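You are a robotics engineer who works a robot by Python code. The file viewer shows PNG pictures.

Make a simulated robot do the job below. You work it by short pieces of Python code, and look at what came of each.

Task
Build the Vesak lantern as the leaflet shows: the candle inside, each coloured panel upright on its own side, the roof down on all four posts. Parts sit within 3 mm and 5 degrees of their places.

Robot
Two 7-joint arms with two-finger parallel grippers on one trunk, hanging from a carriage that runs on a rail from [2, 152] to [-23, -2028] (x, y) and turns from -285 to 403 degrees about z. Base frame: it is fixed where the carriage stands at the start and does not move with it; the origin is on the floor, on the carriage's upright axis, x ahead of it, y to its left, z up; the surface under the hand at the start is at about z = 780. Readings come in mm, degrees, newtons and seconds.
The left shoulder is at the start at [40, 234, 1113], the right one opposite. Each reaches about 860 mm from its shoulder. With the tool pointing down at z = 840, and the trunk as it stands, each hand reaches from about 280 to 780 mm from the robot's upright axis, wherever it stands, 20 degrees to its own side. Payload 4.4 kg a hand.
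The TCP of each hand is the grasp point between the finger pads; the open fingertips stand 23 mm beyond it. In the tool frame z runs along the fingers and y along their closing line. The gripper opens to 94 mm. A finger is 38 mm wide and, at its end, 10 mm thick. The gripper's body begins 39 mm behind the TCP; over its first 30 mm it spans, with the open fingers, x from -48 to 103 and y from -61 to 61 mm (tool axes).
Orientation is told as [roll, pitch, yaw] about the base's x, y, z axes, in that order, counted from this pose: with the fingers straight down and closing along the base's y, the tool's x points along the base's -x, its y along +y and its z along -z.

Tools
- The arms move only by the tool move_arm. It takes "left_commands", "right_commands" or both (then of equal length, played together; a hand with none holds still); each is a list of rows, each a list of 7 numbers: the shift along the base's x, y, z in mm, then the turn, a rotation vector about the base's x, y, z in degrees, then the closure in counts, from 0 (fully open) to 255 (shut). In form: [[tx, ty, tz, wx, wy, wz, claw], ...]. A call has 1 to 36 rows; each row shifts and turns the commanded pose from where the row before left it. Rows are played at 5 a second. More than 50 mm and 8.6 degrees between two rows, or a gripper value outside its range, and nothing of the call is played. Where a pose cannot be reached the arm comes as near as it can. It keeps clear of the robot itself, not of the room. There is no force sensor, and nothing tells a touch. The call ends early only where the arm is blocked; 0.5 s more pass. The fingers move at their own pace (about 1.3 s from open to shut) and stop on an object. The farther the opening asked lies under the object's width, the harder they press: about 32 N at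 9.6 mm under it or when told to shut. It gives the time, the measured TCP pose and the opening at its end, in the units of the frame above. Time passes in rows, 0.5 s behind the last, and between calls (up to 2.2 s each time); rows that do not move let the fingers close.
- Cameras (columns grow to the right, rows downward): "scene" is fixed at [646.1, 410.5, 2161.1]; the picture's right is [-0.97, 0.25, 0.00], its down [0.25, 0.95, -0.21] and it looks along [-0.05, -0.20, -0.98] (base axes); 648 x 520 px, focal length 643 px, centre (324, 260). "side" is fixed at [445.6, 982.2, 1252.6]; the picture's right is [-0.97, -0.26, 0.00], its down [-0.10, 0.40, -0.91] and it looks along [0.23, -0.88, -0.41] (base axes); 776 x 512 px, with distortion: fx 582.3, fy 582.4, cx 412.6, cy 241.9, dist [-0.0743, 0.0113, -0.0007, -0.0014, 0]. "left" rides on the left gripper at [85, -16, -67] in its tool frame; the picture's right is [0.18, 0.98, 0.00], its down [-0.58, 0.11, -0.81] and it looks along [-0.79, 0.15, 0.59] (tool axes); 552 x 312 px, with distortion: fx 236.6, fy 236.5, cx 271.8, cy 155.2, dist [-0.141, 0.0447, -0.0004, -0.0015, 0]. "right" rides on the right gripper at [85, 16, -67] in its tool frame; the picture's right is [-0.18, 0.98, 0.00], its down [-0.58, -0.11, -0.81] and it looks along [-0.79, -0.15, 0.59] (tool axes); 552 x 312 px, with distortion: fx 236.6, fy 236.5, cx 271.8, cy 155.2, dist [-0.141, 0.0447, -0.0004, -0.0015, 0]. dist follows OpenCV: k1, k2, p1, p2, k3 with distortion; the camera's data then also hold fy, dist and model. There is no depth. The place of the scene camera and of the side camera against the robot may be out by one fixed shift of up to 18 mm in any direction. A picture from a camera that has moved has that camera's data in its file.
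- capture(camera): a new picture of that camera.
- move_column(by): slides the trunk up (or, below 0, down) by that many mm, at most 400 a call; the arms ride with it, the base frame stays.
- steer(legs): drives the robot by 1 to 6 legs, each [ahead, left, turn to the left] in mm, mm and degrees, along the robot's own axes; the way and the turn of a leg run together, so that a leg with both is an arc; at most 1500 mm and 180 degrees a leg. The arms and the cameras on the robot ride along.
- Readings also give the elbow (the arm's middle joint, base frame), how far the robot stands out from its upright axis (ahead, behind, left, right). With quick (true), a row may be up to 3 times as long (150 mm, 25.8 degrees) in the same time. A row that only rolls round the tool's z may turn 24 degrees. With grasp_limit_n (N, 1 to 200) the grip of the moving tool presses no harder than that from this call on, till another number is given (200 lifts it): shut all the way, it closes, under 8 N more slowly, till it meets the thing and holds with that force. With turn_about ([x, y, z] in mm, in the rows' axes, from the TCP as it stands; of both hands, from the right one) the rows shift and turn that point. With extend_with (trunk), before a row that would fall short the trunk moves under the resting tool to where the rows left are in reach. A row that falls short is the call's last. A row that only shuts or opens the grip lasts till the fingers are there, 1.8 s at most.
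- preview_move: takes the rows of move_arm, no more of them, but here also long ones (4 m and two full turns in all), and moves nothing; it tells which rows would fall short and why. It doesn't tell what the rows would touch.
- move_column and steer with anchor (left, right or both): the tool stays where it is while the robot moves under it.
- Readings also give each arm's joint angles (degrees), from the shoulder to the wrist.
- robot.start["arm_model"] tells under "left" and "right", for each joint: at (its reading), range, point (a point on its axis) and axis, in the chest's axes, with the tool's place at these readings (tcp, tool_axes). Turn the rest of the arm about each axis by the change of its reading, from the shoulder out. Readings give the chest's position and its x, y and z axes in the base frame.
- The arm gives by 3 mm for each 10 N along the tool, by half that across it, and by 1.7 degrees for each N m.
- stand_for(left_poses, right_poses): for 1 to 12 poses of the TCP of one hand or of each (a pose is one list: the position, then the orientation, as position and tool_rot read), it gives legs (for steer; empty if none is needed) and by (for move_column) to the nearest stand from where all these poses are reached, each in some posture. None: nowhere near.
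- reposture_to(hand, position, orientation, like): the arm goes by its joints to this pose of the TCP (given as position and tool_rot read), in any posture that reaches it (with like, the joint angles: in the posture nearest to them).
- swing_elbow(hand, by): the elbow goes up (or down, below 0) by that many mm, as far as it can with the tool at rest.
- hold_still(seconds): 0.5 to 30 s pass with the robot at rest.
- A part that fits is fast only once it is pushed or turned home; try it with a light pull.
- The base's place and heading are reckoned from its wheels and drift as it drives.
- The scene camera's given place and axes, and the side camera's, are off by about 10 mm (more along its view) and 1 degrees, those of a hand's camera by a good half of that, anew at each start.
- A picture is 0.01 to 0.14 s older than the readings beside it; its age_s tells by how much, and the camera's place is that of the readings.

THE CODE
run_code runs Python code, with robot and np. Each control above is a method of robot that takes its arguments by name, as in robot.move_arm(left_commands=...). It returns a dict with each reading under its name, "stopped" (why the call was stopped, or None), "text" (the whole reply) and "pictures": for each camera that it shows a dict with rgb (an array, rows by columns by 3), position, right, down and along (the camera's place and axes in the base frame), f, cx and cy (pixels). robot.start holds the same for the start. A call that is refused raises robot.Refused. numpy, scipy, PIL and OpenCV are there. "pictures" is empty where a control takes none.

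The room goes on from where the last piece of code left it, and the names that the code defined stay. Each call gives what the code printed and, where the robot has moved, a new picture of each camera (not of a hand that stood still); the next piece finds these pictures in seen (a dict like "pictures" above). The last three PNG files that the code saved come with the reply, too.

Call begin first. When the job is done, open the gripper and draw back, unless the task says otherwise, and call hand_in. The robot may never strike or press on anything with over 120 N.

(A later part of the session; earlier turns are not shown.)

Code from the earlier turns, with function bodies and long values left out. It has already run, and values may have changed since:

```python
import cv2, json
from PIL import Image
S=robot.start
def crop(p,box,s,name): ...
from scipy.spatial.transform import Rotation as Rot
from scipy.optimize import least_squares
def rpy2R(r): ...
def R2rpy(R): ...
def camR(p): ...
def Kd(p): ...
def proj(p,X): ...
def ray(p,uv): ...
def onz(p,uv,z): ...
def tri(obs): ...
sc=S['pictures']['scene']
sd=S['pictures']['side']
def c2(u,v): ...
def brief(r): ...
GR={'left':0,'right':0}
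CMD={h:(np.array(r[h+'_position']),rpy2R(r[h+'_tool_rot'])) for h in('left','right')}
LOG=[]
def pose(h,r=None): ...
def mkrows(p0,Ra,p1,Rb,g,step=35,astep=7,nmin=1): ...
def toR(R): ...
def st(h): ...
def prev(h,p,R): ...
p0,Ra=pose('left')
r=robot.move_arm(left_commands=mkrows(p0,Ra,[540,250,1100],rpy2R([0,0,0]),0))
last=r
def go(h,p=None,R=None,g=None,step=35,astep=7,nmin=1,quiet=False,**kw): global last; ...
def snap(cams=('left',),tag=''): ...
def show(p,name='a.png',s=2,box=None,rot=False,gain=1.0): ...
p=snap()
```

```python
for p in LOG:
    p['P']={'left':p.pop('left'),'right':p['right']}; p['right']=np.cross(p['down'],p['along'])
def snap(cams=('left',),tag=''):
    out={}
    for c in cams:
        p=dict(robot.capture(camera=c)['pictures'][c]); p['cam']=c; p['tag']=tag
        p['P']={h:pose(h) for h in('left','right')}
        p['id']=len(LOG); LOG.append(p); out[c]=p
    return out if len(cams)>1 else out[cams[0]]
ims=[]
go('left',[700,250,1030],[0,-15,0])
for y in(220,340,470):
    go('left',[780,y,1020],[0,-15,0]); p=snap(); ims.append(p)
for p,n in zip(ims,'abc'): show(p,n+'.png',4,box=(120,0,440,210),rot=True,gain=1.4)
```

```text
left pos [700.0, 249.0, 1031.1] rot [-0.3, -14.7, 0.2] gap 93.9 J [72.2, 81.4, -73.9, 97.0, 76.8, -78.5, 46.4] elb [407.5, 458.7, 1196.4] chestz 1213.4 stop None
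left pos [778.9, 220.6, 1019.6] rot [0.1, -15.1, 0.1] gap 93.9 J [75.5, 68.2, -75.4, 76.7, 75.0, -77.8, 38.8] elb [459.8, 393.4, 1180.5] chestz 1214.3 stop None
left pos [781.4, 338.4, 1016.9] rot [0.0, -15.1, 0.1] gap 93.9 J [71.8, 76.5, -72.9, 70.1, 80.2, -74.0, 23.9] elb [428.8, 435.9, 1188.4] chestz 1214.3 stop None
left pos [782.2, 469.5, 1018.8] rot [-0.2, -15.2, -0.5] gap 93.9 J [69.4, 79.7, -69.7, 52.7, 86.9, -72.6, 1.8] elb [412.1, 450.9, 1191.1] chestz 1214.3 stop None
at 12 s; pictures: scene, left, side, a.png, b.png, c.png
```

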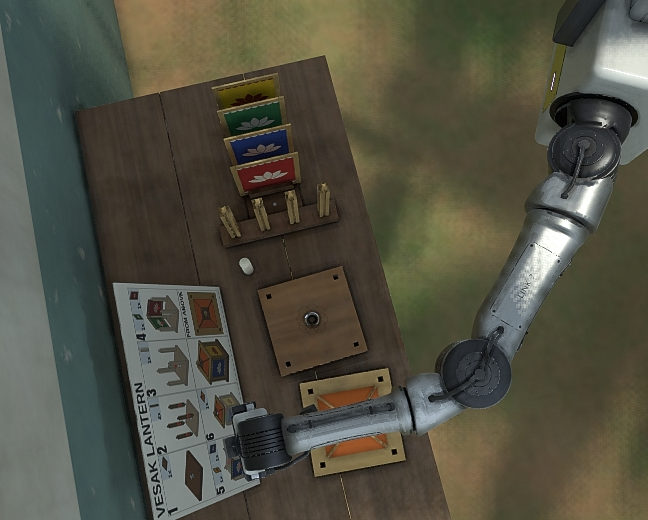

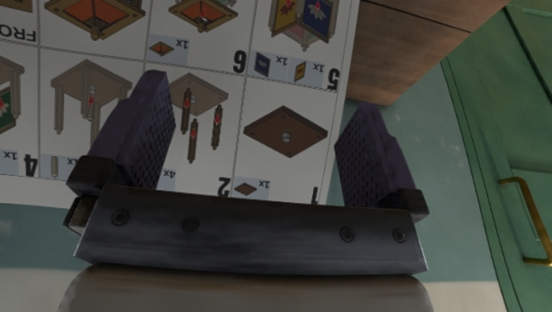

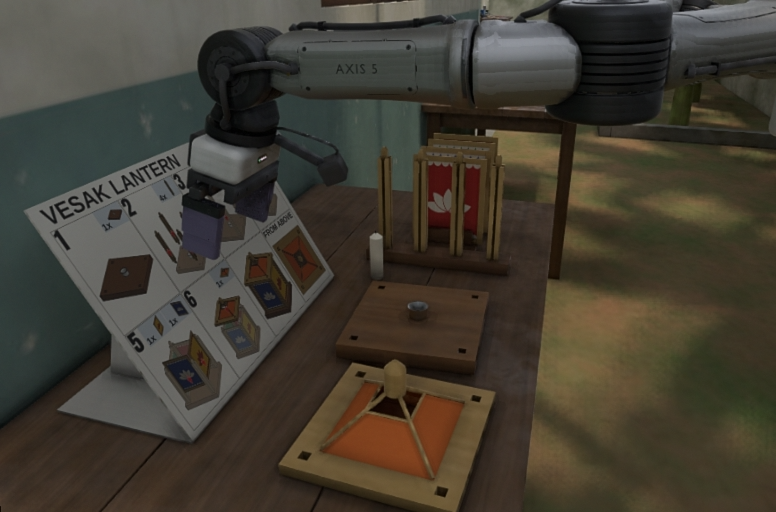

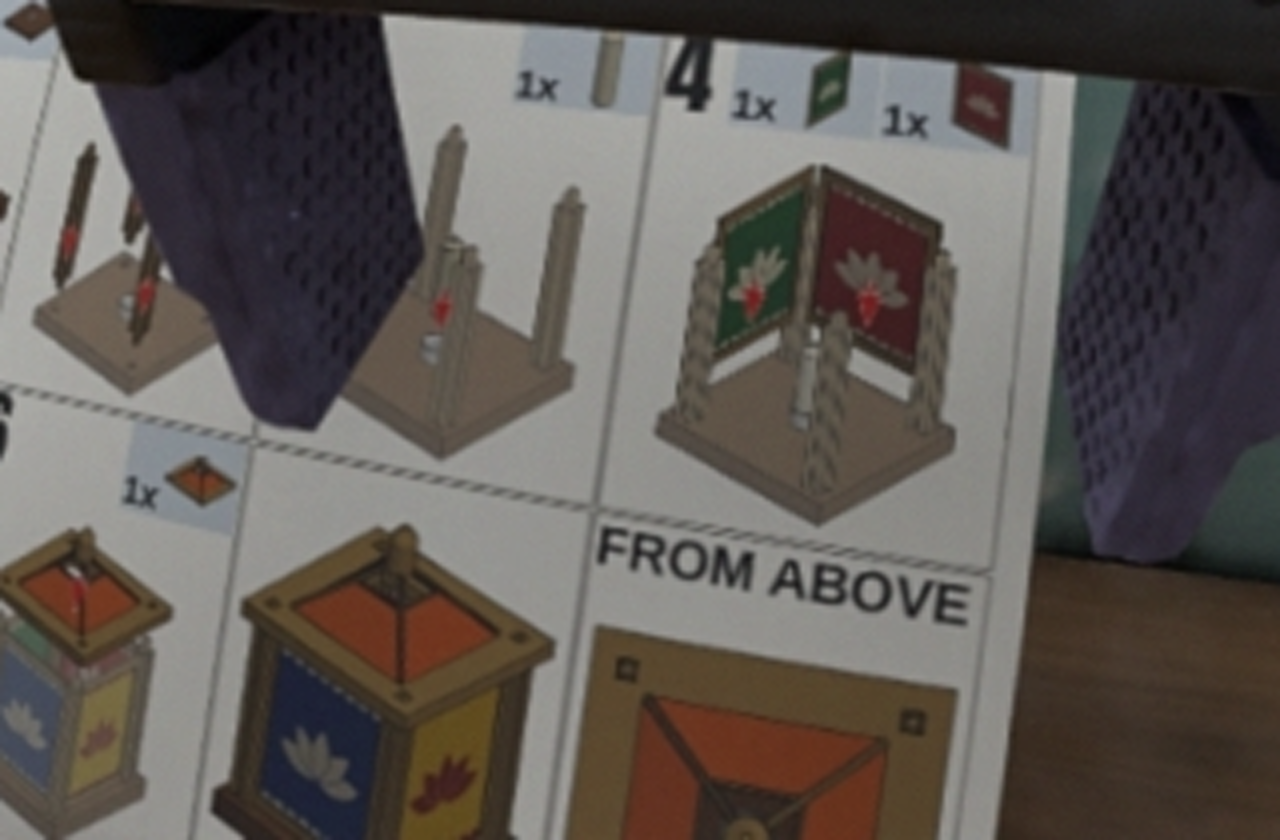

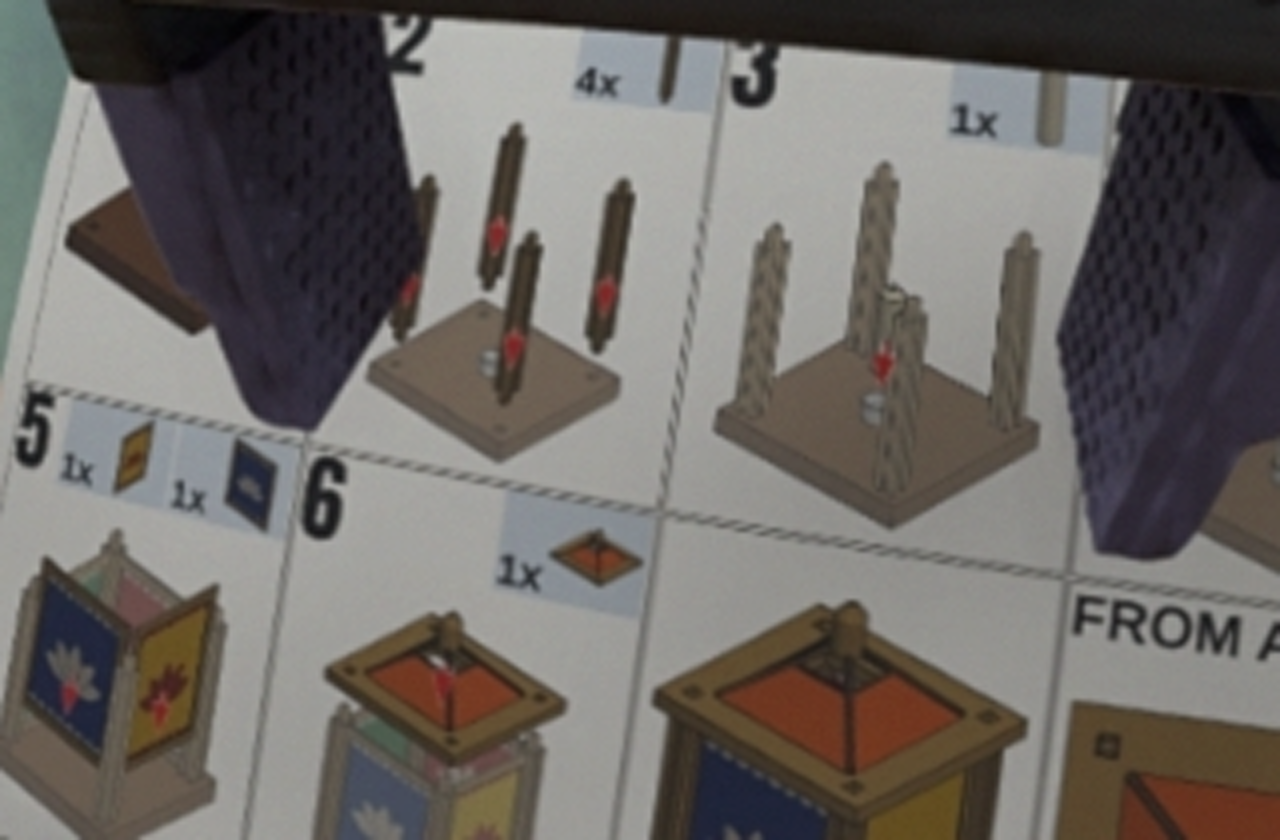

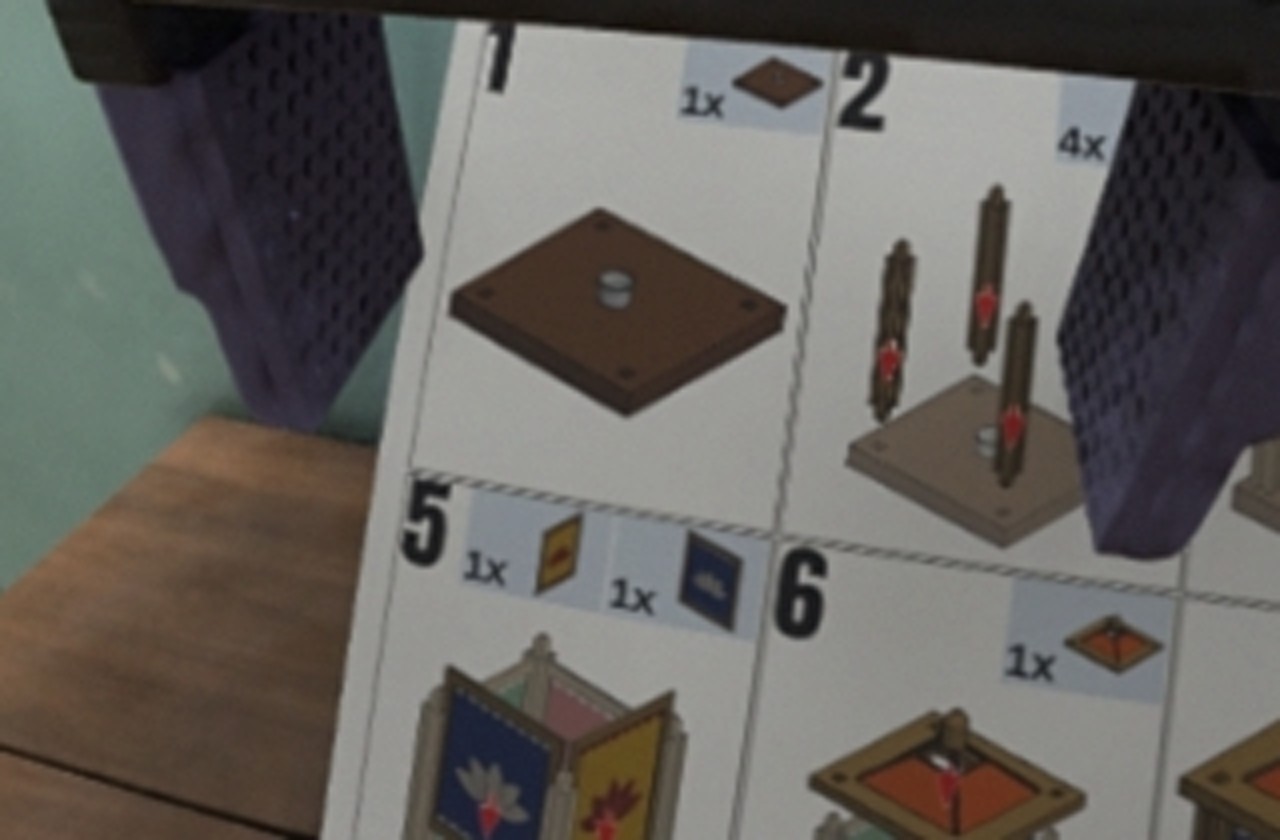

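```python
go('left',[700,300,1030],[0,-10,0])
go('left',[560,250,960],[0,0,0])
for i in range(3):
    last=robot.hold_still(seconds=0.5); st('left')
for d in [(0,0,0),(0,0,0),(5,0,0),(-5,0,0),(0,5,0),(0,-5,0),(0,0,5),(0,0,-5),(30,0,0),(-30,0,0),(0,0,0)]:
    last=robot.move_arm(left_commands=[[*d,0,0,0,0]]); print(d,end=' '); st('left')
```

```text
left pos [700.3, 301.2, 1033.2] rot [0.1, -10.1, 0.1] gap 93.9 J [66.6, 84.5, -67.7, 91.9, 81.7, -81.1, 37.6] elb [388.3, 475.2, 1197.7] chestz 1214.3 stop None
left pos [556.0, 250.2, 959.3] rot [0.1, 0.2, 0.2] gap 93.9 J [56.8, 91.1, -73.4, 117.1, 82.8, -75.1, 57.1] elb [360.2, 497.2, 1208.5] chestz 1214.3 stop None
left pos [556.0, 250.1, 959.3] rot [0.1, 0.2, 0.2] gap 93.9 J [56.8, 91.1, -73.4, 117.0, 82.9, -75.1, 57.1] elb [360.2, 497.2, 1208.5] chestz 1214.3 stop None
left pos [556.1, 250.0, 959.3] rot [0.1, 0.2, 0.2] gap 93.9 J [56.8, 91.0, -73.4, 117.0, 82.9, -75.1, 57.1] elb [360.2, 497.2, 1208.5] chestz 1214.3 stop None
left pos [556.1, 250.0, 959.3] rot [0.1, 0.2, 0.2] gap 93.9 J [56.8, 91.0, -73.4, 117.0, 82.9, -75.1, 57.1] elb [360.2, 497.2, 1208.5] chestz 1214.3 stop None
(0, 0, 0) left pos [556.1, 250.0, 959.3] rot [0.1, 0.2, 0.2] gap 93.9 J [56.8, 91.0, -73.4, 117.0, 82.9, -75.1, 57.1] elb [360.2, 497.2, 1208.5] chestz 1214.3 stop None
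(0, 0, 0) left pos [556.1, 250.1, 959.3] rot [0.1, 0.2, 0.2] gap 93.9 J [56.8, 91.0, -73.4, 117.0, 82.9, -75.1, 57.1] elb [360.2, 497.2, 1208.5] chestz 1214.3 stop None
(5, 0, 0) left pos [562.7, 250.5, 958.1] rot [0.1, 0.3, 0.3] gap 93.9 J [56.9, 90.5, -73.2, 115.9, 83.1, -75.5, 56.5] elb [361.6, 496.1, 1209.2] chestz 1214.3 stop None
(-5, 0, 0) left pos [556.4, 252.1, 959.2] rot [0.0, 0.2, 0.2] gap 93.9 J [56.7, 90.9, -73.3, 116.9, 82.9, -75.1, 57.0] elb [360.2, 494.5, 1210.4] chestz 1214.3 stop None
(0, 5, 0) left pos [556.2, 255.9, 958.8] rot [0.0, 0.2, 0.3] gap 93.9 J [56.7, 91.5, -73.3, 116.8, 83.2, -74.9, 56.4] elb [353.6, 496.7, 1211.0] chestz 1214.3 stop None
(0, -5, 0) left pos [556.0, 249.9, 959.7] rot [0.1, 0.2, 0.2] gap 93.9 J [56.6, 90.9, -73.1, 117.0, 82.9, -75.2, 57.2] elb [361.2, 497.9, 1210.1] chestz 1214.3 stop None
(0, 0, 5) left pos [557.3, 250.6, 965.3] rot [0.0, 0.2, 0.2] gap 93.9 J [57.0, 91.0, -72.5, 117.0, 83.4, -76.1, 57.0] elb [357.7, 496.1, 1209.3] chestz 1214.3 stop None
(0, 0, -5) left pos [556.3, 249.1, 959.9] rot [0.1, 0.2, 0.2] gap 93.9 J [56.6, 90.7, -72.9, 116.9, 82.9, -75.4, 57.2] elb [362.6, 493.4, 1206.0] chestz 1214.3 stop None
(30, 0, 0) left pos [588.4, 249.4, 959.3] rot [-0.1, 0.2, 0.2] gap 93.9 J [57.2, 87.4, -71.5, 110.4, 83.8, -77.3, 53.5] elb [376.3, 482.9, 1198.5] chestz 1214.3 stop None
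(-30, 0, 0) left pos [557.6, 249.8, 959.4] rot [0.1, 0.0, 0.2] gap 93.9 J [55.8, 90.9, -72.1, 116.9, 82.8, -75.3, 57.2] elb [360.3, 494.6, 1207.7] chestz 1214.2 stop None
(0, 0, 0) left pos [557.4, 249.9, 958.9] rot [0.1, 0.1, 0.2] gap 93.9 J [55.8, 90.8, -72.2, 116.8, 82.9, -75.3, 57.1] elb [360.3, 494.6, 1207.7] chestz 1214.3 stop None
at 23 s; pictures: scene, left, side
```

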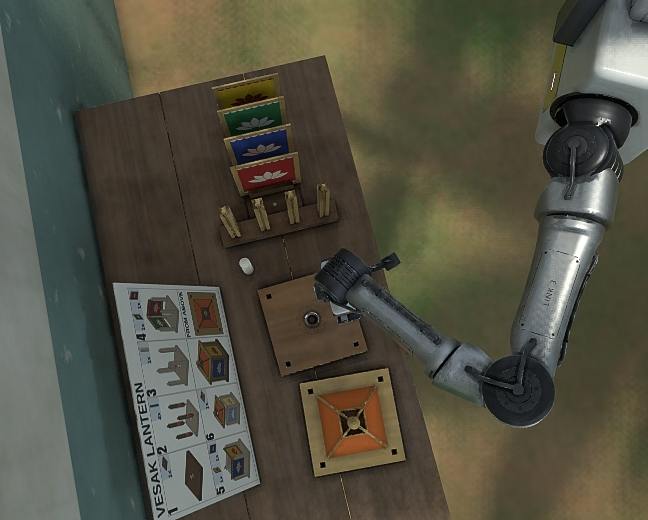

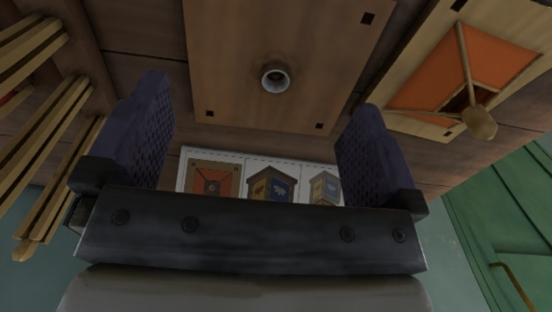

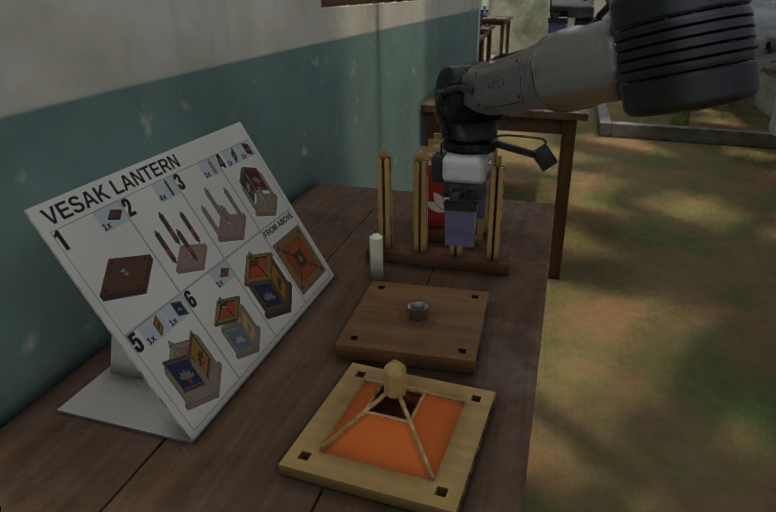

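```python
CMD['left']=(np.array([556.7,250.3,959.3]),rpy2R([0.05,0.17,0.22]))
CMD['right']=(np.array([436.3,-362.5,1153.2]),rpy2R([0,0,-29.85]))
ERR={'left':[],'right':[]}
def play(h,rows,check=True,**kw):
    global last
    if check:
        t=robot.preview_move(**{h+'_commands':rows[:36]})['text']
        if 'every row is in reach' not in t: raise RuntimeError(t)
    for i in range(0,len(rows),36):
        rr=rows[i:i+36]
        last=robot.move_arm(**{h+'_commands':rr},**kw)
        if last['stopped']: print('STOPPED',last['text']); raise RuntimeError('stopped')
        p,R=CMD[h]
        for w in rr: p=p+np.array(w[:3]); R=Rot.from_rotvec(w[3:6],degrees=True).as_matrix()@R
        CMD[h]=(p,R); GR[h]=rr[-1][6]
def err(h):
    p,R=pose(h); pc,Rc=CMD[h]
    return np.r_[p-pc,Rot.from_matrix(R@Rc.T).as_rotvec(degrees=True)]
def st(h):
    r=last
    print(h,'cmd',CMD[h][0].round(1),R2rpy(CMD[h][1]).round(1),'err',err(h).round(1),'gap',r[h+'_finger_gap'],'J',np.round(r[h+'_joint angles']).astype(int),'elb',np.round(r[h+'_elbow']).astype(int),'cz',r['chest position'][2])
def go(h,p=None,R=None,g=None,step=30,astep=6,nmin=1,quiet=False,pad=1,**kw):
    p0,Ra=CMD[h]
    g=GR[h] if g is None else g
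    p=p0 if p is None else np.array(p,float); R=Ra if R is None else toR(R)
    rows=mkrows(p0,Ra,p,R,g,step,astep,nmin)+[[0,0,0,0,0,0,g]]*pad
    play(h,rows,**kw); ERR[h].append(err(h))
    if not quiet: st(h)
def rel(h,d,**kw): go(h,CMD[h][0]+np.array(d,float),**kw)
def snap(cams=('left',),tag=''):
    out={}
    if isinstance(cams,str): cams=(cams,)
    for c in cams:
        p=dict(robot.capture(camera=c)['pictures'][c]); p['cam']=c; p['tag']=tag
        p['P']={h:pose(h) for h in('left','right')}; p['C']=dict(CMD); p['gap']={h:last[h+'_finger_gap'] for h in('left','right')}
        p['id']=len(LOG); LOG.append(p); out[c]=p
    return out if len(cams)>1 else out[cams[0]]
CAL=[]
for p_,r_ in [([520,250,950],[0,0,0]),([560,250,900],[0,0,0]),([540,200,900],[0,10,0]),([560,320,930],[0,15,0]),([540,300,1020],[0,20,0]),([560,350,980],[0,15,-30]),
              ([620,350,960],[0,10,-90]),([630,310,900],[0,0,-90]),([650,330,1020],[0,20,-90]),([700,300,980],[0,15,-135]),([720,250,960],[0,15,-180]),([700,250,900],[0,5,-180])]:
    go('left',p_,r_); CAL.append(snap('left','cal'))
def sheet(ps,name,cols=3,s=1,gain=1.3):
    ims=[show(p,None,s,gain=gain) for p in ps]
    while len(ims)%cols: ims.append(np.zeros_like(ims[0]))
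    Image.fromarray(np.vstack([np.hstack(ims[i:i+cols]) for i in range(0,len(ims),cols)])).save(name)
sheet(CAL,'a.png')
print(np.mean(ERR['left'],0),np.std(ERR['left'],0))
```

```text
left cmd [520. 250. 950.] [0. 0. 0.] err [0.8 0.1 0.7 0.1 0.1 0.3] gap 93.9 J [ 54  94 -74 124  80 -72  62] elb [ 349  507 1215] cz 1214.3
left cmd [560. 250. 900.] [0. 0. 0.] err [ 1.  -0.6 -1.3  0.2  0.2  0.2] gap 93.9 J [ 51  87 -75 112  78 -68  57] elb [ 375  487 1186] cz 1214.3
left cmd [540. 200. 900.] [ 0. 10. -0.] err [ 2.5 -0.4 -1.8  0.1  0.3 -0.1] gap 93.9 J [ 55  80 -77 112  85 -77  60] elb [ 403  458 1166] cz 1215.5
left cmd [560. 320. 930.] [ 0. 15. -0.] err [ 1.1 -0.9  2.   0.1  0.1 -0.2] gap 93.9 J [ 53  91 -75 102  96 -80  39] elb [ 356  496 1210] cz 1215.5
left cmd [ 540.  300. 1020.] [ 0. 20. -0.] err [ 1.7  0.9  0.3  0.1 -0.2 -0.1] gap 93.9 J [ 58  94 -67 108 103 -95  44] elb [ 346  502 1223] cz 1215.5
left cmd [560. 350. 980.] [ -0.  15. -30.] err [ 1.1 -0.3 -0.  -0.3  0.1 -0.1] gap 93.9 J [ 55  96 -71 105  92 -89  10] elb [ 338  509 1223] cz 1211.5
left cmd [620. 350. 960.] [  0.  10. -90.] err [ 0.5 -1.4 -0.3  0.3 -0.2  0.1] gap 93.9 J [ 53  91 -68 100  80 -81 -48] elb [ 360  495 1205] cz 1211.5
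left cmd [630. 310. 900.] [ -0.  -0. -90.] err [ 1.9  0.5 -3.3  0.1  0.2  0.1] gap 93.9 J [ 49  85 -71  95  85 -68 -50] elb [ 382  479 1186] cz 1218.9
left cmd [ 650.  330. 1020.] [ -0.  20. -90.] err [ 2.5 -1.2 -0.8  0.3  0.1  0.1] gap 93.9 J [  59   84  -63   97   71 -100  -48] elb [ 392  469 1194] cz 1218.9
left cmd [700. 300. 980.] [   0.   15. -135.] err [ 0.5 -0.5 -0.4 -0.1  0.  -0.2] gap 93.9 J [ 56  80 -63  92  69 -82 -93] elb [ 405  456 1176] cz 1218.9
left cmd [720. 250. 960.] [  0.  15. 180.] err [ 1.2 -1.  -0.6 -0.  -0.1 -0.2] gap 93.9 J [  56   76  -65   89   72  -70 -136] elb [ 417  441 1166] cz 1220.8
left cmd [700. 250. 900.] [   0.    5. -180.] err [ 1.8  0.2  1.2 -0.  -0.1 -0.2] gap 93.9 J [  52   73  -65   84   77  -73 -139] elb [ 425  429 1144] cz 1217.3
[ 1.38 -0.38 -0.36  0.07  0.05 -0.04] [0.66 0.67 1.34 0.15 0.16 0.18]
at 41 s; pictures: scene, left, side, a.png
```

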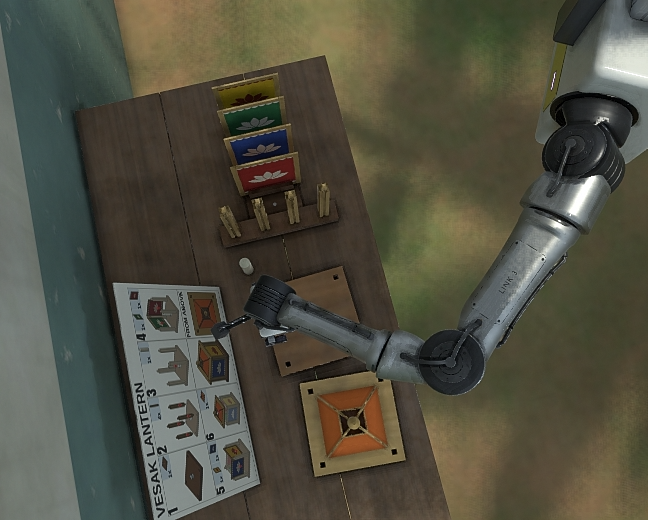

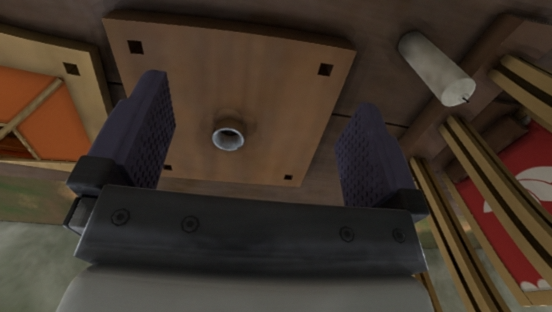

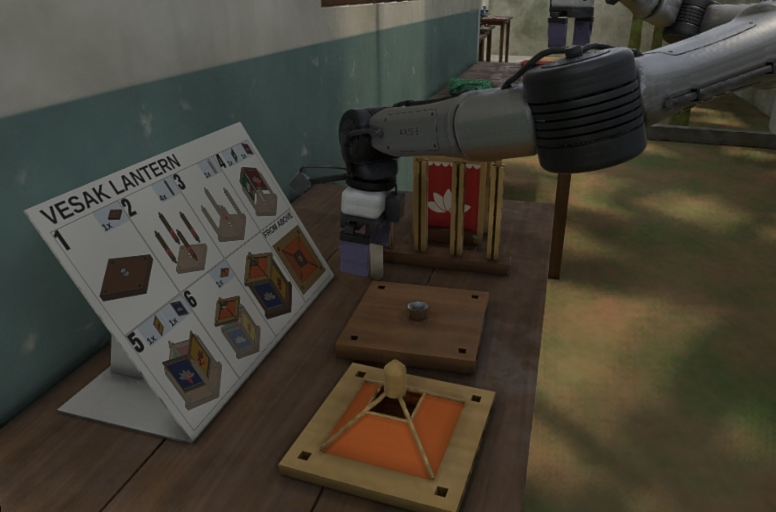

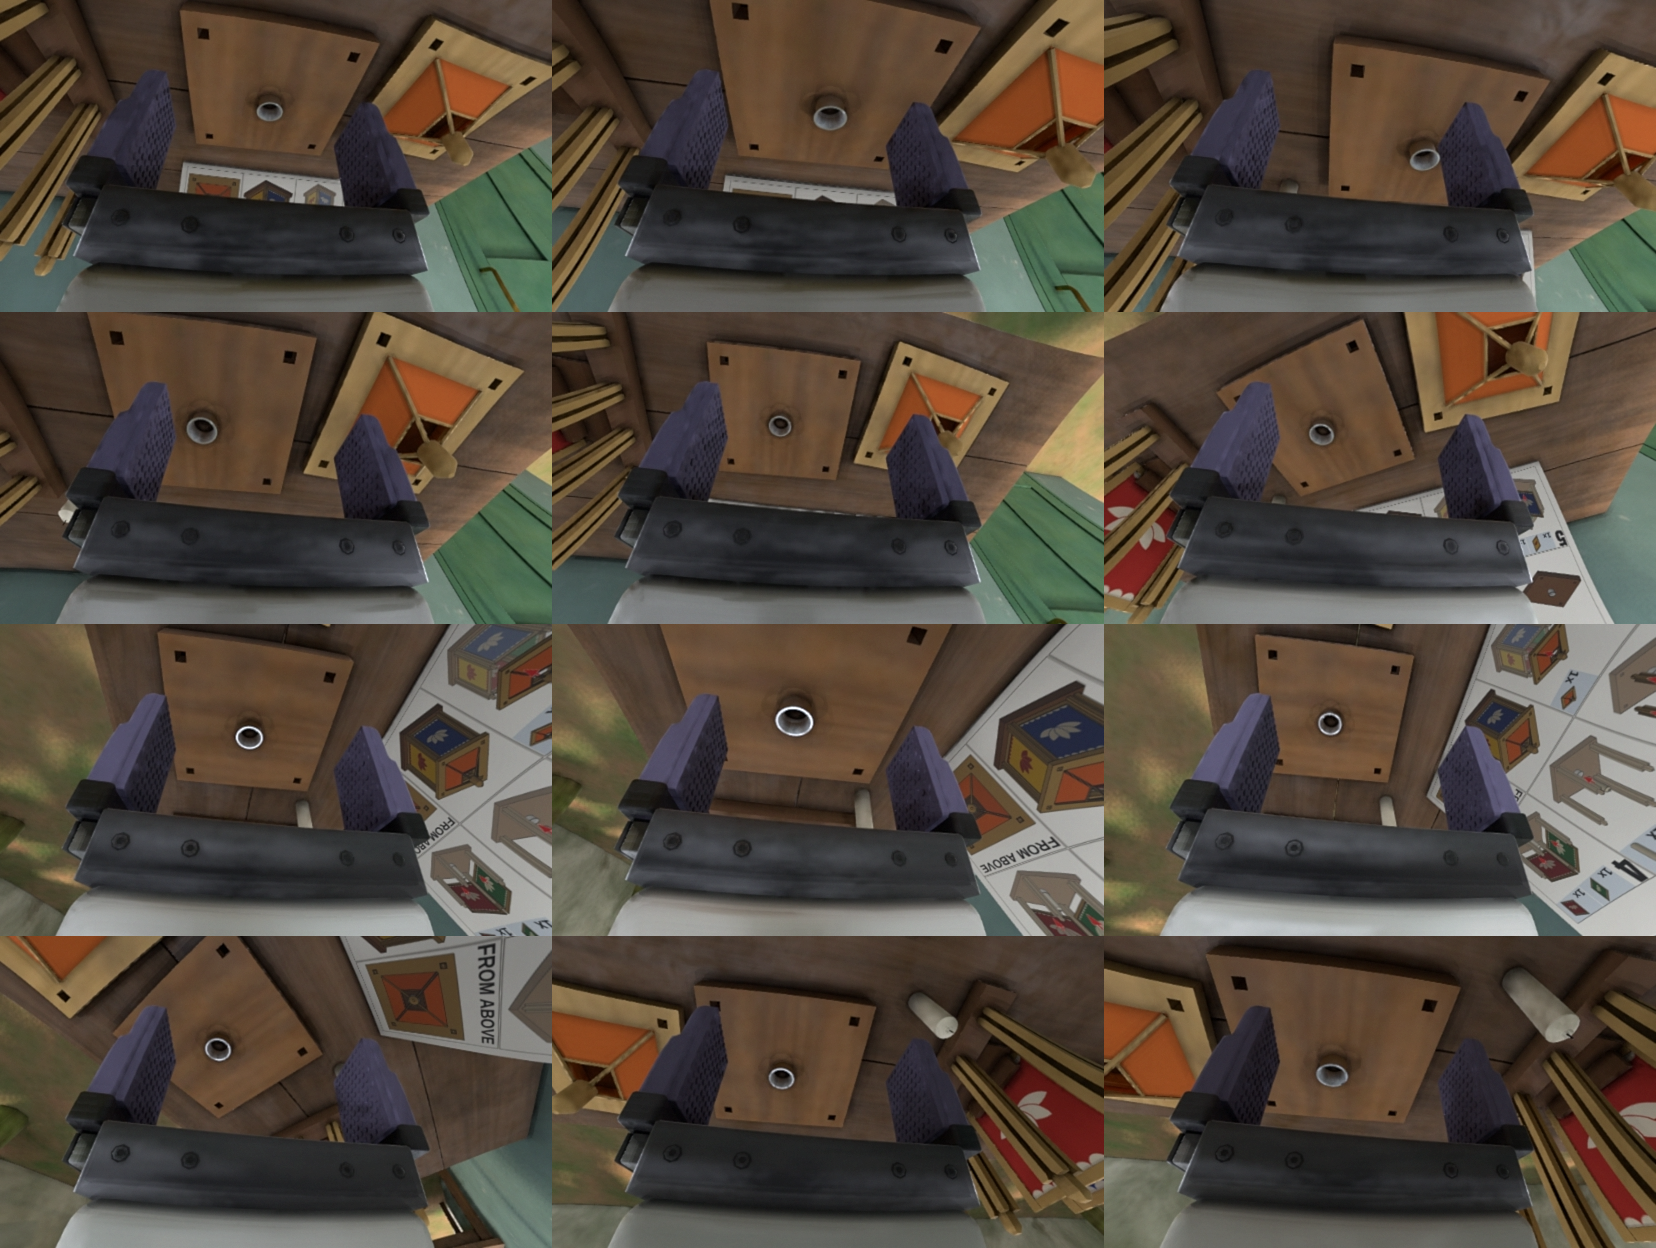

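```python
go('left',[680,260,1050],[0,10,-120]); go('left',[560,280,1080],[0,0,0])
NOM={'left':(np.array([85,-16,-67.]),None),'right':(np.array([85,16,-67.]),None)}
for h in NOM:
    p=S['pictures'][h]; tp,tR=pose(h,S)
    Rc=tR.T@camR(p); U,_,Vt=np.linalg.svd(Rc); NOM[h]=(tR.T@(p['position']-tp),U@Vt); print(h,NOM[h])
for p in CAL[:4]:
    tp,tR=p['P']['left']; print(tR.T@(p['position']-tp), Rot.from_matrix(NOM['left'][1].T@tR.T@camR(p)).as_rotvec(degrees=True))
MASK={}
m=np.ones((312,552),np.uint8)
cv2.fillPoly(m,[np.array([(143,66),(169,66),(179,120),(163,186),(342,203),(330,146),(356,98),(380,100),(412,165),(416,186),(432,190),(434,275),(445,312),(52,312),(70,260),(60,215),(64,182),(76,152),(88,152),(117,98),(128,94)])],0)
MASK['left']=m
def gray(p): return p['rgb'].astype(float)@np.array([.4,.45,.15])
def holec(p,X,size=10,search=12):
    uv=proj(p,X)[0]; H,W=p['rgb'].shape[:2]
    if (X-p['position'])@p['along']<30: return None
    rad=size*p['f']/np.linalg.norm(X-p['position'])
    g=gray(p)
    if not(3<uv[0]<W-3 and 3<uv[1]<H-3): return None
    gs=cv2.GaussianBlur(g,(0,0),rad*0.3)/ (cv2.GaussianBlur(g,(0,0),rad*1.0)+1)
    x0,y0=int(max(0,uv[0]-search)),int(max(0,uv[1]-search))
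    w=gs[y0:int(uv[1]+search+1),x0:int(uv[0]+search+1)]
    iy,ix=np.unravel_index(w.argmin(),w.shape); cx,cy=x0+ix,y0+iy
    if w.min()>0.7: return None
    R=int(rad*1.0+2.5)
    if cx-R<0 or cy-R<0 or cx+R>=W or cy+R>=H: return None
    if p['cam'] in MASK and MASK[p['cam']][cy-R+2:cy+R-1,cx-R+2:cx+R-1].min()==0: return None
    w=cv2.resize(g[cy-R:cy+R+1,cx-R:cx+R+1],None,fx=6,fy=6,interpolation=cv2.INTER_CUBIC)
    bg=np.percentile(w,65); lo=np.percentile(w,3)
    b=(w<(bg+lo)/2).astype(np.uint8); n,lab=cv2.connectedComponents(b)
    l=lab[R*6+3,R*6+3]
    if l==0: return None
    yy,xx=np.nonzero(lab==l)
    if yy.min()==0 or xx.min()==0 or yy.max()==w.shape[0]-1 or xx.max()==w.shape[1]-1: return None
    return np.array([(xx.mean()+.5)/6-.5+cx-R,(yy.mean()+.5)/6-.5+cy-R])
# initial guesses
p=CAL[0]
print(onz(p,[(203,34),(353,57),(311,147),(209,136),(436,44),(530,79),(440,149)],800))
p=CAL[4]
print(onz(p,[(720-552,360-312),(842-552,374-312),(825-552,469-312),(727-552,461-312),(906-552,360-312),(992-552,386-312),(869-552,457-312)],800))
print(tri([(CAL[0],(203,34)),(CAL[10],(832-552,1118-936))]))
print(tri([(CAL[0],(209,136)),(CAL[10],(854-552,1021-936))]))
print(tri([(CAL[0],(436,44)),(CAL[4],(906-552,360-312)),(CAL[3],(384,340-312))]))
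```

```text
left cmd [ 680.  260. 1050.] [   0.   10. -120.] err [ 1.7 -1.1  0.  -0.1 -0.3  0.2] gap 93.9 J [ 61  78 -57  95  75 -98 -75] elb [ 418  445 1182] cz 1217.3
left cmd [ 560.  280. 1080.] [ 0. -0. -0.] err [ 2.5  0.5 -1.5 -0.   0.1  0.1] gap 93.9 J [ 57  97 -55 117  95 -90  51] elb [ 329  511 1234] cz 1209.1
left (array([ 85.52, -15.38, -66.98]), array([[ 0.19, -0.58, -0.79],
       [ 0.98,  0.11,  0.15],
       [ 0.  , -0.81,  0.59]]))
right (array([ 84.38,  15.48, -68.77]), array([[-0.18, -0.58, -0.79],
       [ 0.98, -0.11, -0.15],
       [-0.  , -0.8 ,  0.59]]))
[ 85.51 -16.64 -67.68] [ 0.18 -0.09  0.16]
[ 83.5  -16.37 -68.37] [ 0.12 -0.09  0.01]
[ 87.28 -16.11 -67.71] [ 0.08 -0.05  0.12]
[ 83.61 -15.7  -66.75] [ 0.18 -0.04  0.13]
[[549.36 188.99 800.  ]
 [544.82 338.75 800.  ]
 [695.4  342.49 800.  ]
 [698.17 193.04 800.  ]
 [510.58 416.08 800.  ]
 [521.23 560.34 800.  ]
 [659.54 552.78 800.  ]]
[[547.84 184.36 800.  ]
 [543.16 338.16 800.  ]
 [692.38 342.17 800.  ]
 [697.29 188.07 800.  ]
 [510.44 416.81 800.  ]
 [516.65 559.26 800.  ]
 [660.69 407.49 800.  ]]
(array([546.94, 194.41, 803.2 ]), [np.float64(5.126224604085968), np.float64(3.1892155721276)])
(array([695.81, 198.36, 800.6 ]), [np.float64(3.696063895385056), np.float64(4.645791295447735)])
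(array([511.8 , 419.13, 796.7 ]), [np.float64(0.21101335084940467), np.float64(1.0413539511791632), np.float64(1.690205585911392)])
at 49 s; pictures: scene, left, side
```

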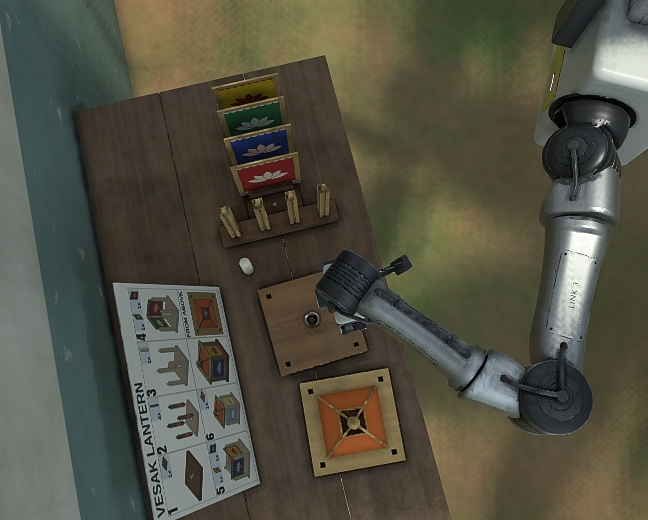

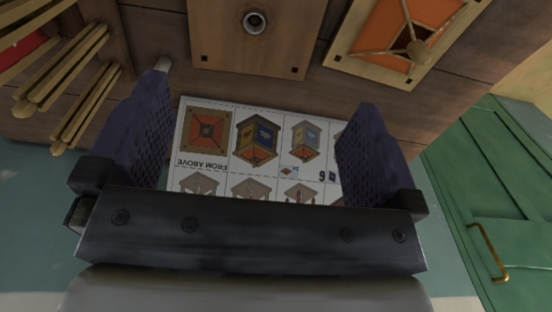

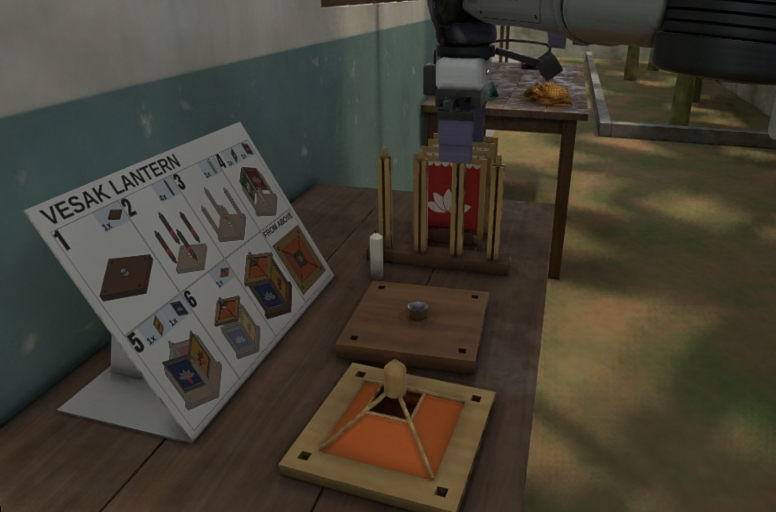

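```python
PTS={'NR':[547,194,800],'NL':[543,344,800],'FL':[693,348,800],'FR':[697,198,800],'rNR':[511,421,795],'rNL':[518,568,795],'rFL':[665,560,795],'rFR':[660,412,795]}
PTS={k:np.array(v,float) for k,v in PTS.items()}
NOM['left']=(np.array([85,-16,-67.]),NOM['left'][1]); NOM['right']=(np.array([85,16,-67.]),NOM['right'][1])
HE={'left':np.zeros(6),'right':np.zeros(6)}
def rv(w): return Rot.from_rotvec(np.array(w,float),degrees=True).as_matrix()
def setcam(p,pos,R):
    q=dict(p); q['position']=pos; q['right'],q['down'],q['along']=R.T; return q
def toolpose(p,src):
    h=p['cam']
    if src=='C': return p['C'][h]
    if src=='P': return p['P'][h]
    if src=='cam':
        U,_,Vt=np.linalg.svd(camR(p)); tR=U@Vt@NOM[h][1].T; return p['position']-tR@NOM[h][0],tR
def handcam(p,he=None,src='C',d=None):
    h=p['cam']; he=HE[h] if he is None else he
    tp,tR=toolpose(p,src)
    if d is not None: tp=tp+d[:3]; tR=rv(d[3:])@tR
    return setcam(p,tp+tR@(NOM[h][0]+he[:3]),tR@rv(he[3:])@NOM[h][1])
def collect(ps,search):
    O=[]
    for p in ps:
        q=handcam(p)
        for k,X in PTS.items():
            uv=holec(q,X,search=search)
            if uv is not None: O.append((p,k,uv))
    return O
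def fit1(O,src):
    ks=sorted({k for _,k,_ in O})
    def f(x):
        cams={}
        res=[]
        for p,k,uv in O:
            if p['id'] not in cams: cams[p['id']]=handcam(p,x[:6],src)
            res.append(proj(cams[p['id']],x[6+3*ks.index(k):9+3*ks.index(k)])[0]-uv)
        return np.r_[np.ravel(res),x[:3]/20,x[3:6]/3]
    x0=np.r_[HE['left'],np.ravel([PTS[k] for k in ks])]
    s=least_squares(f,x0,loss='soft_l1',f_scale=0.7)
    r=f(s.x)[:-6].reshape(-1,2)
    print(src,'n',len(O),'rms',np.sqrt((r**2).mean()).round(2),'med',np.median(np.linalg.norm(r,axis=1)).round(2),'he',s.x[:6])
    return s.x[:6],{k:s.x[6+3*i:9+3*i] for i,k in enumerate(ks)},r
O=collect(CAL,12)
he,P_,r=fit1(O,'C'); HE['left']=he; PTS.update(P_)
O=collect(CAL,5)
for src in('P','cam','C'): he,P_,r=fit1(O,src)
HE['left']=he; PTS.update(P_); print(PTS)
for (p,k,uv),e in zip(O,r): print(p['id'],k,uv.round(1),e.round(2))
```

```text
C n 48 rms 0.63 med 0.65 he [ 0.68  3.42 -8.27 -0.09  0.59 -0.4 ]
P n 50 rms 0.59 med 0.63 he [-0.16  3.41 -1.6   0.17  0.54 -0.69]
cam n 50 rms 0.54 med 0.59 he [ 2.53  4.09 -2.59 -0.21 -0.18  0.01]
C n 50 rms 0.64 med 0.69 he [ 0.61  3.63 -8.42 -0.16  0.58 -0.26]
{'NR': array([546.77, 194.11, 806.59]), 'NL': array([541.14, 343.57, 808.34]), 'FL': array([690.02, 348.55, 806.54]), 'FR': array([695.05, 198.98, 806.89]), 'rNR': array([509.97, 426.08, 800.92]), 'rNL': array([521.56, 571.94, 802.27]), 'rFL': array([673.08, 566.19, 798.11]), 'rFR': array([658.28, 413.72, 799.63])}
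5 NR [202.9  33.3] [0.07 0.4 ]
5 NL [353.1  56.7] [0.6  0.16]
5 FL [311.3 146.2] [0.82 0.15]
5 FR [208.9 135.8] [0.26 0.48]
5 rNR [435.6  44.2] [ 0.5  -0.08]
5 rNL [527.7  80.5] [ 0.73 -0.25]
5 rFL [433.8 151.1] [1.1  0.74]
6 NL [391.4  46. ] [-0.37  0.09]
6 FR [201.7 146.6] [ 0.06 -0.14]
6 rFL [467.5 162.6] [-0.06  0.09]
7 NR [252.9  70.5] [ 0.46 -1.43]
7 NL [416.5  95.8] [ 0.33 -0.69]
7 rNR [501.6  78.7] [-0.3  -0.38]
7 rFL [481.1 191.6] [-1.06  0.08]
8 NR [116.3  25.5] [-0.26 -0.04]
8 NL [289.5  44.9] [0.39 0.38]
8 FL [266.4 169.3] [0.21 0.43]
8 rNR [383.2  27.3] [0.46 0.65]
8 rNL [494.8  71.7] [-0.12  0.73]
9 NR [171.7  48.2] [ 0.11 -0.24]
9 NL [290.2  62. ] [ 0.18 -0.14]
9 FL [273.2 156.8] [-0.04 -0.12]
9 rNR [354.8  48.9] [-0.21  0.17]
9 rNL [439.7  79.3] [-0.97 -0.09]
9 rFR [316.6 142.4] [-0.39  0.16]
10 NL [248.1  34.1] [-0.87 -0.95]
10 FL [293.1 140.4] [-0.78 -1.1 ]
10 FR [200.1 172. ] [-0.82 -0.28]
10 rFL [443.2  78.3] [-0.17 -0.68]
10 rFR [333.8 103.7] [-1.41 -0.9 ]
11 NR [189.8 146.5] [1.08 0.82]
11 NL [180.  32.] [0.22 1.74]
11 FL [329.1  52.9] [-0.85  0.6 ]
11 FR [296.7 156.2] [0.05 0.67]
12 FR [305.5 147.3] [-0.01 -1.95]
13 NL [168.2  30.1] [0.52 0.35]
13 FL [290.8  45.5] [-0.12 -0.1 ]
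13 FR [273.1 146.6] [ 0.17 -0.05]
14 NR [218.4 169. ] [0.7  0.19]
14 FL [222.5  14.2] [0.81 0.03]
14 FR [301.9 115.4] [0.43 0.52]
14 rNR [63.2 59.6] [0.17 0.42]
15 NR [279.4 181.1] [-0.15 -1.49]
15 NL [175.9 173.1] [-0.91 -0.48]
15 FR [301.9  85. ] [ 0.06 -1.65]
15 rFR [109.9  87.3] [ 0.08 -1.43]
16 NR [287.8 176.9] [-0.33  0.38]
16 FL [135.1  46.7] [-0.55 -0.32]
16 FR [324.9  69.2] [-0.24  0.53]
16 rFR [71.2 68.6] [-0.7   0.51]
at 49 s; pictures: none, as the robot has not moved
```

```python
CAL2=[]
for p_,r_ in [([560,270,1000],[0,35,0]),([520,340,960],[-25,15,0]),([500,380,960],[-35,0,0]),([500,300,960],[0,0,0]),([480,270,900],[0,-15,0]),([470,270,880],[0,-25,0]),([500,230,930],[0,-5,0]),
              ([540,230,1050],[10,15,0]),([560,190,1060],[25,15,0]),([600,240,1080],[0,30,0]),([560,120,1100],[0,20,0]),([540,40,1100],[0,10,0]),([600,-60,1090],[0,15,0]),([560,-180,1060],[0,10,0])]:
    try:
        go('left',p_,r_); CAL2.append(snap('left','cal'))
    except RuntimeError as e: print(p_,r_,e)
sheet(CAL2,'a.png')
```

```text
left cmd [ 560.  270. 1000.] [ 0. 35.  0.] err [ 2.6  0.8 -0.1 -0.  -0.   0.1] gap 93.9 J [  51   82  -59   96  108 -108   45] elb [ 397  463 1176] cz 1215.2
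left cmd [520. 340. 960.] [-25.  15.  -0.] err [ 2.2  2.3 -0.1  0.2  0.2 -0.1] gap 93.9 J [ 50 104 -78 104 125 -64  18] elb [ 299  524 1258] cz 1213.5
left cmd [500. 380. 960.] [-35.  -0.   0.] err [ 0.3  1.1 -1.   0.   0.  -0.2] gap 93.9 J [ 57 113 -92 106 138 -50  -7] elb [ 244  540 1280] cz 1213.5
left cmd [500. 300. 960.] [0. 0. 0.] err [ 1.5  1.5 -0.3  0.1  0.1 -0. ] gap 93.9 J [ 35 105 -62 125  85 -62  55] elb [ 312  514 1277] cz 1213.5
left cmd [480. 270. 900.] [ -0. -15.   0.] err [ 1.7  1.5  1.9 -0.2  0.3  0. ] gap 93.9 J [ 31 100 -71 133  50 -52  82] elb [ 330  511 1247] cz 1213.5
left cmd [470. 270. 880.] [ -0. -25.   0.] err [ 1.4  2.3 -0.8 -0.2  0.1 -0.1] gap 93.9 J [ 30  98 -78 135  25 -52  99] elb [ 331  510 1238] cz 1213.6
left cmd [500. 230. 930.] [ 0. -5. -0.] err [ 2.9  1.7 -1.5 -0.   0.4  0.1] gap 93.9 J [ 36  93 -62 128  71 -67  71] elb [ 352  498 1218] cz 1213.5
left cmd [ 540.  230. 1050.] [10. 15.  0.] err [ 1.3  2.1 -0.5 -0.2 -0.   0.3] gap 93.9 J [  50   83  -48  114   95 -110   60] elb [ 395  468 1186] cz 1213.5
left cmd [ 560.  190. 1060.] [25. 15.  0.] err [ 0.6  1.8 -1.1 -0.1  0.3 -0.1] gap 93.9 J [  90   72  -94  110   93 -115   65] elb [ 448  413 1221] cz 1223.2
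left cmd [ 600.  240. 1080.] [-0. 30. -0.] err [ 0.3  1.8 -2.6 -0.2  0.1  0.2] gap 93.9 J [  89   78  -89   92  111 -111   48] elb [ 422  440 1222] cz 1223.2
left cmd [ 560.  120. 1100.] [ 0. 20.  0.] err [ 1.9  0.4 -2.2 -0.   0.1  0.3] gap 93.9 J [  90   71  -84  106  110 -103   69] elb [ 454  405 1216] cz 1215.1
left cmd [ 540.   40. 1100.] [-0. 10.  0.] err [ 2.7  1.2 -1.1  0.1  0.1  0.2] gap 93.9 J [ 92  62 -85 112 103 -97  82] elb [ 485  353 1222] cz 1215.5
left cmd [ 600.  -60. 1090.] [ 0. 15.  0.] err [-1.3  2.4 -1.9  0.1  0.1  0.2] gap 93.9 J [ 89  44 -85  88 104 -98  76] elb [ 521  247 1222] cz 1222.2
left cmd [ 560. -180. 1060.] [ 0. 10.  0.] err [ 1.7  3.3  0.4 -0.1  0.3  0.2] gap 93.9 J [ 87  28 -86  82  97 -93  84] elb [ 525  143 1207] cz 1222.2
at 70 s; pictures: scene, left, side, a.png
```

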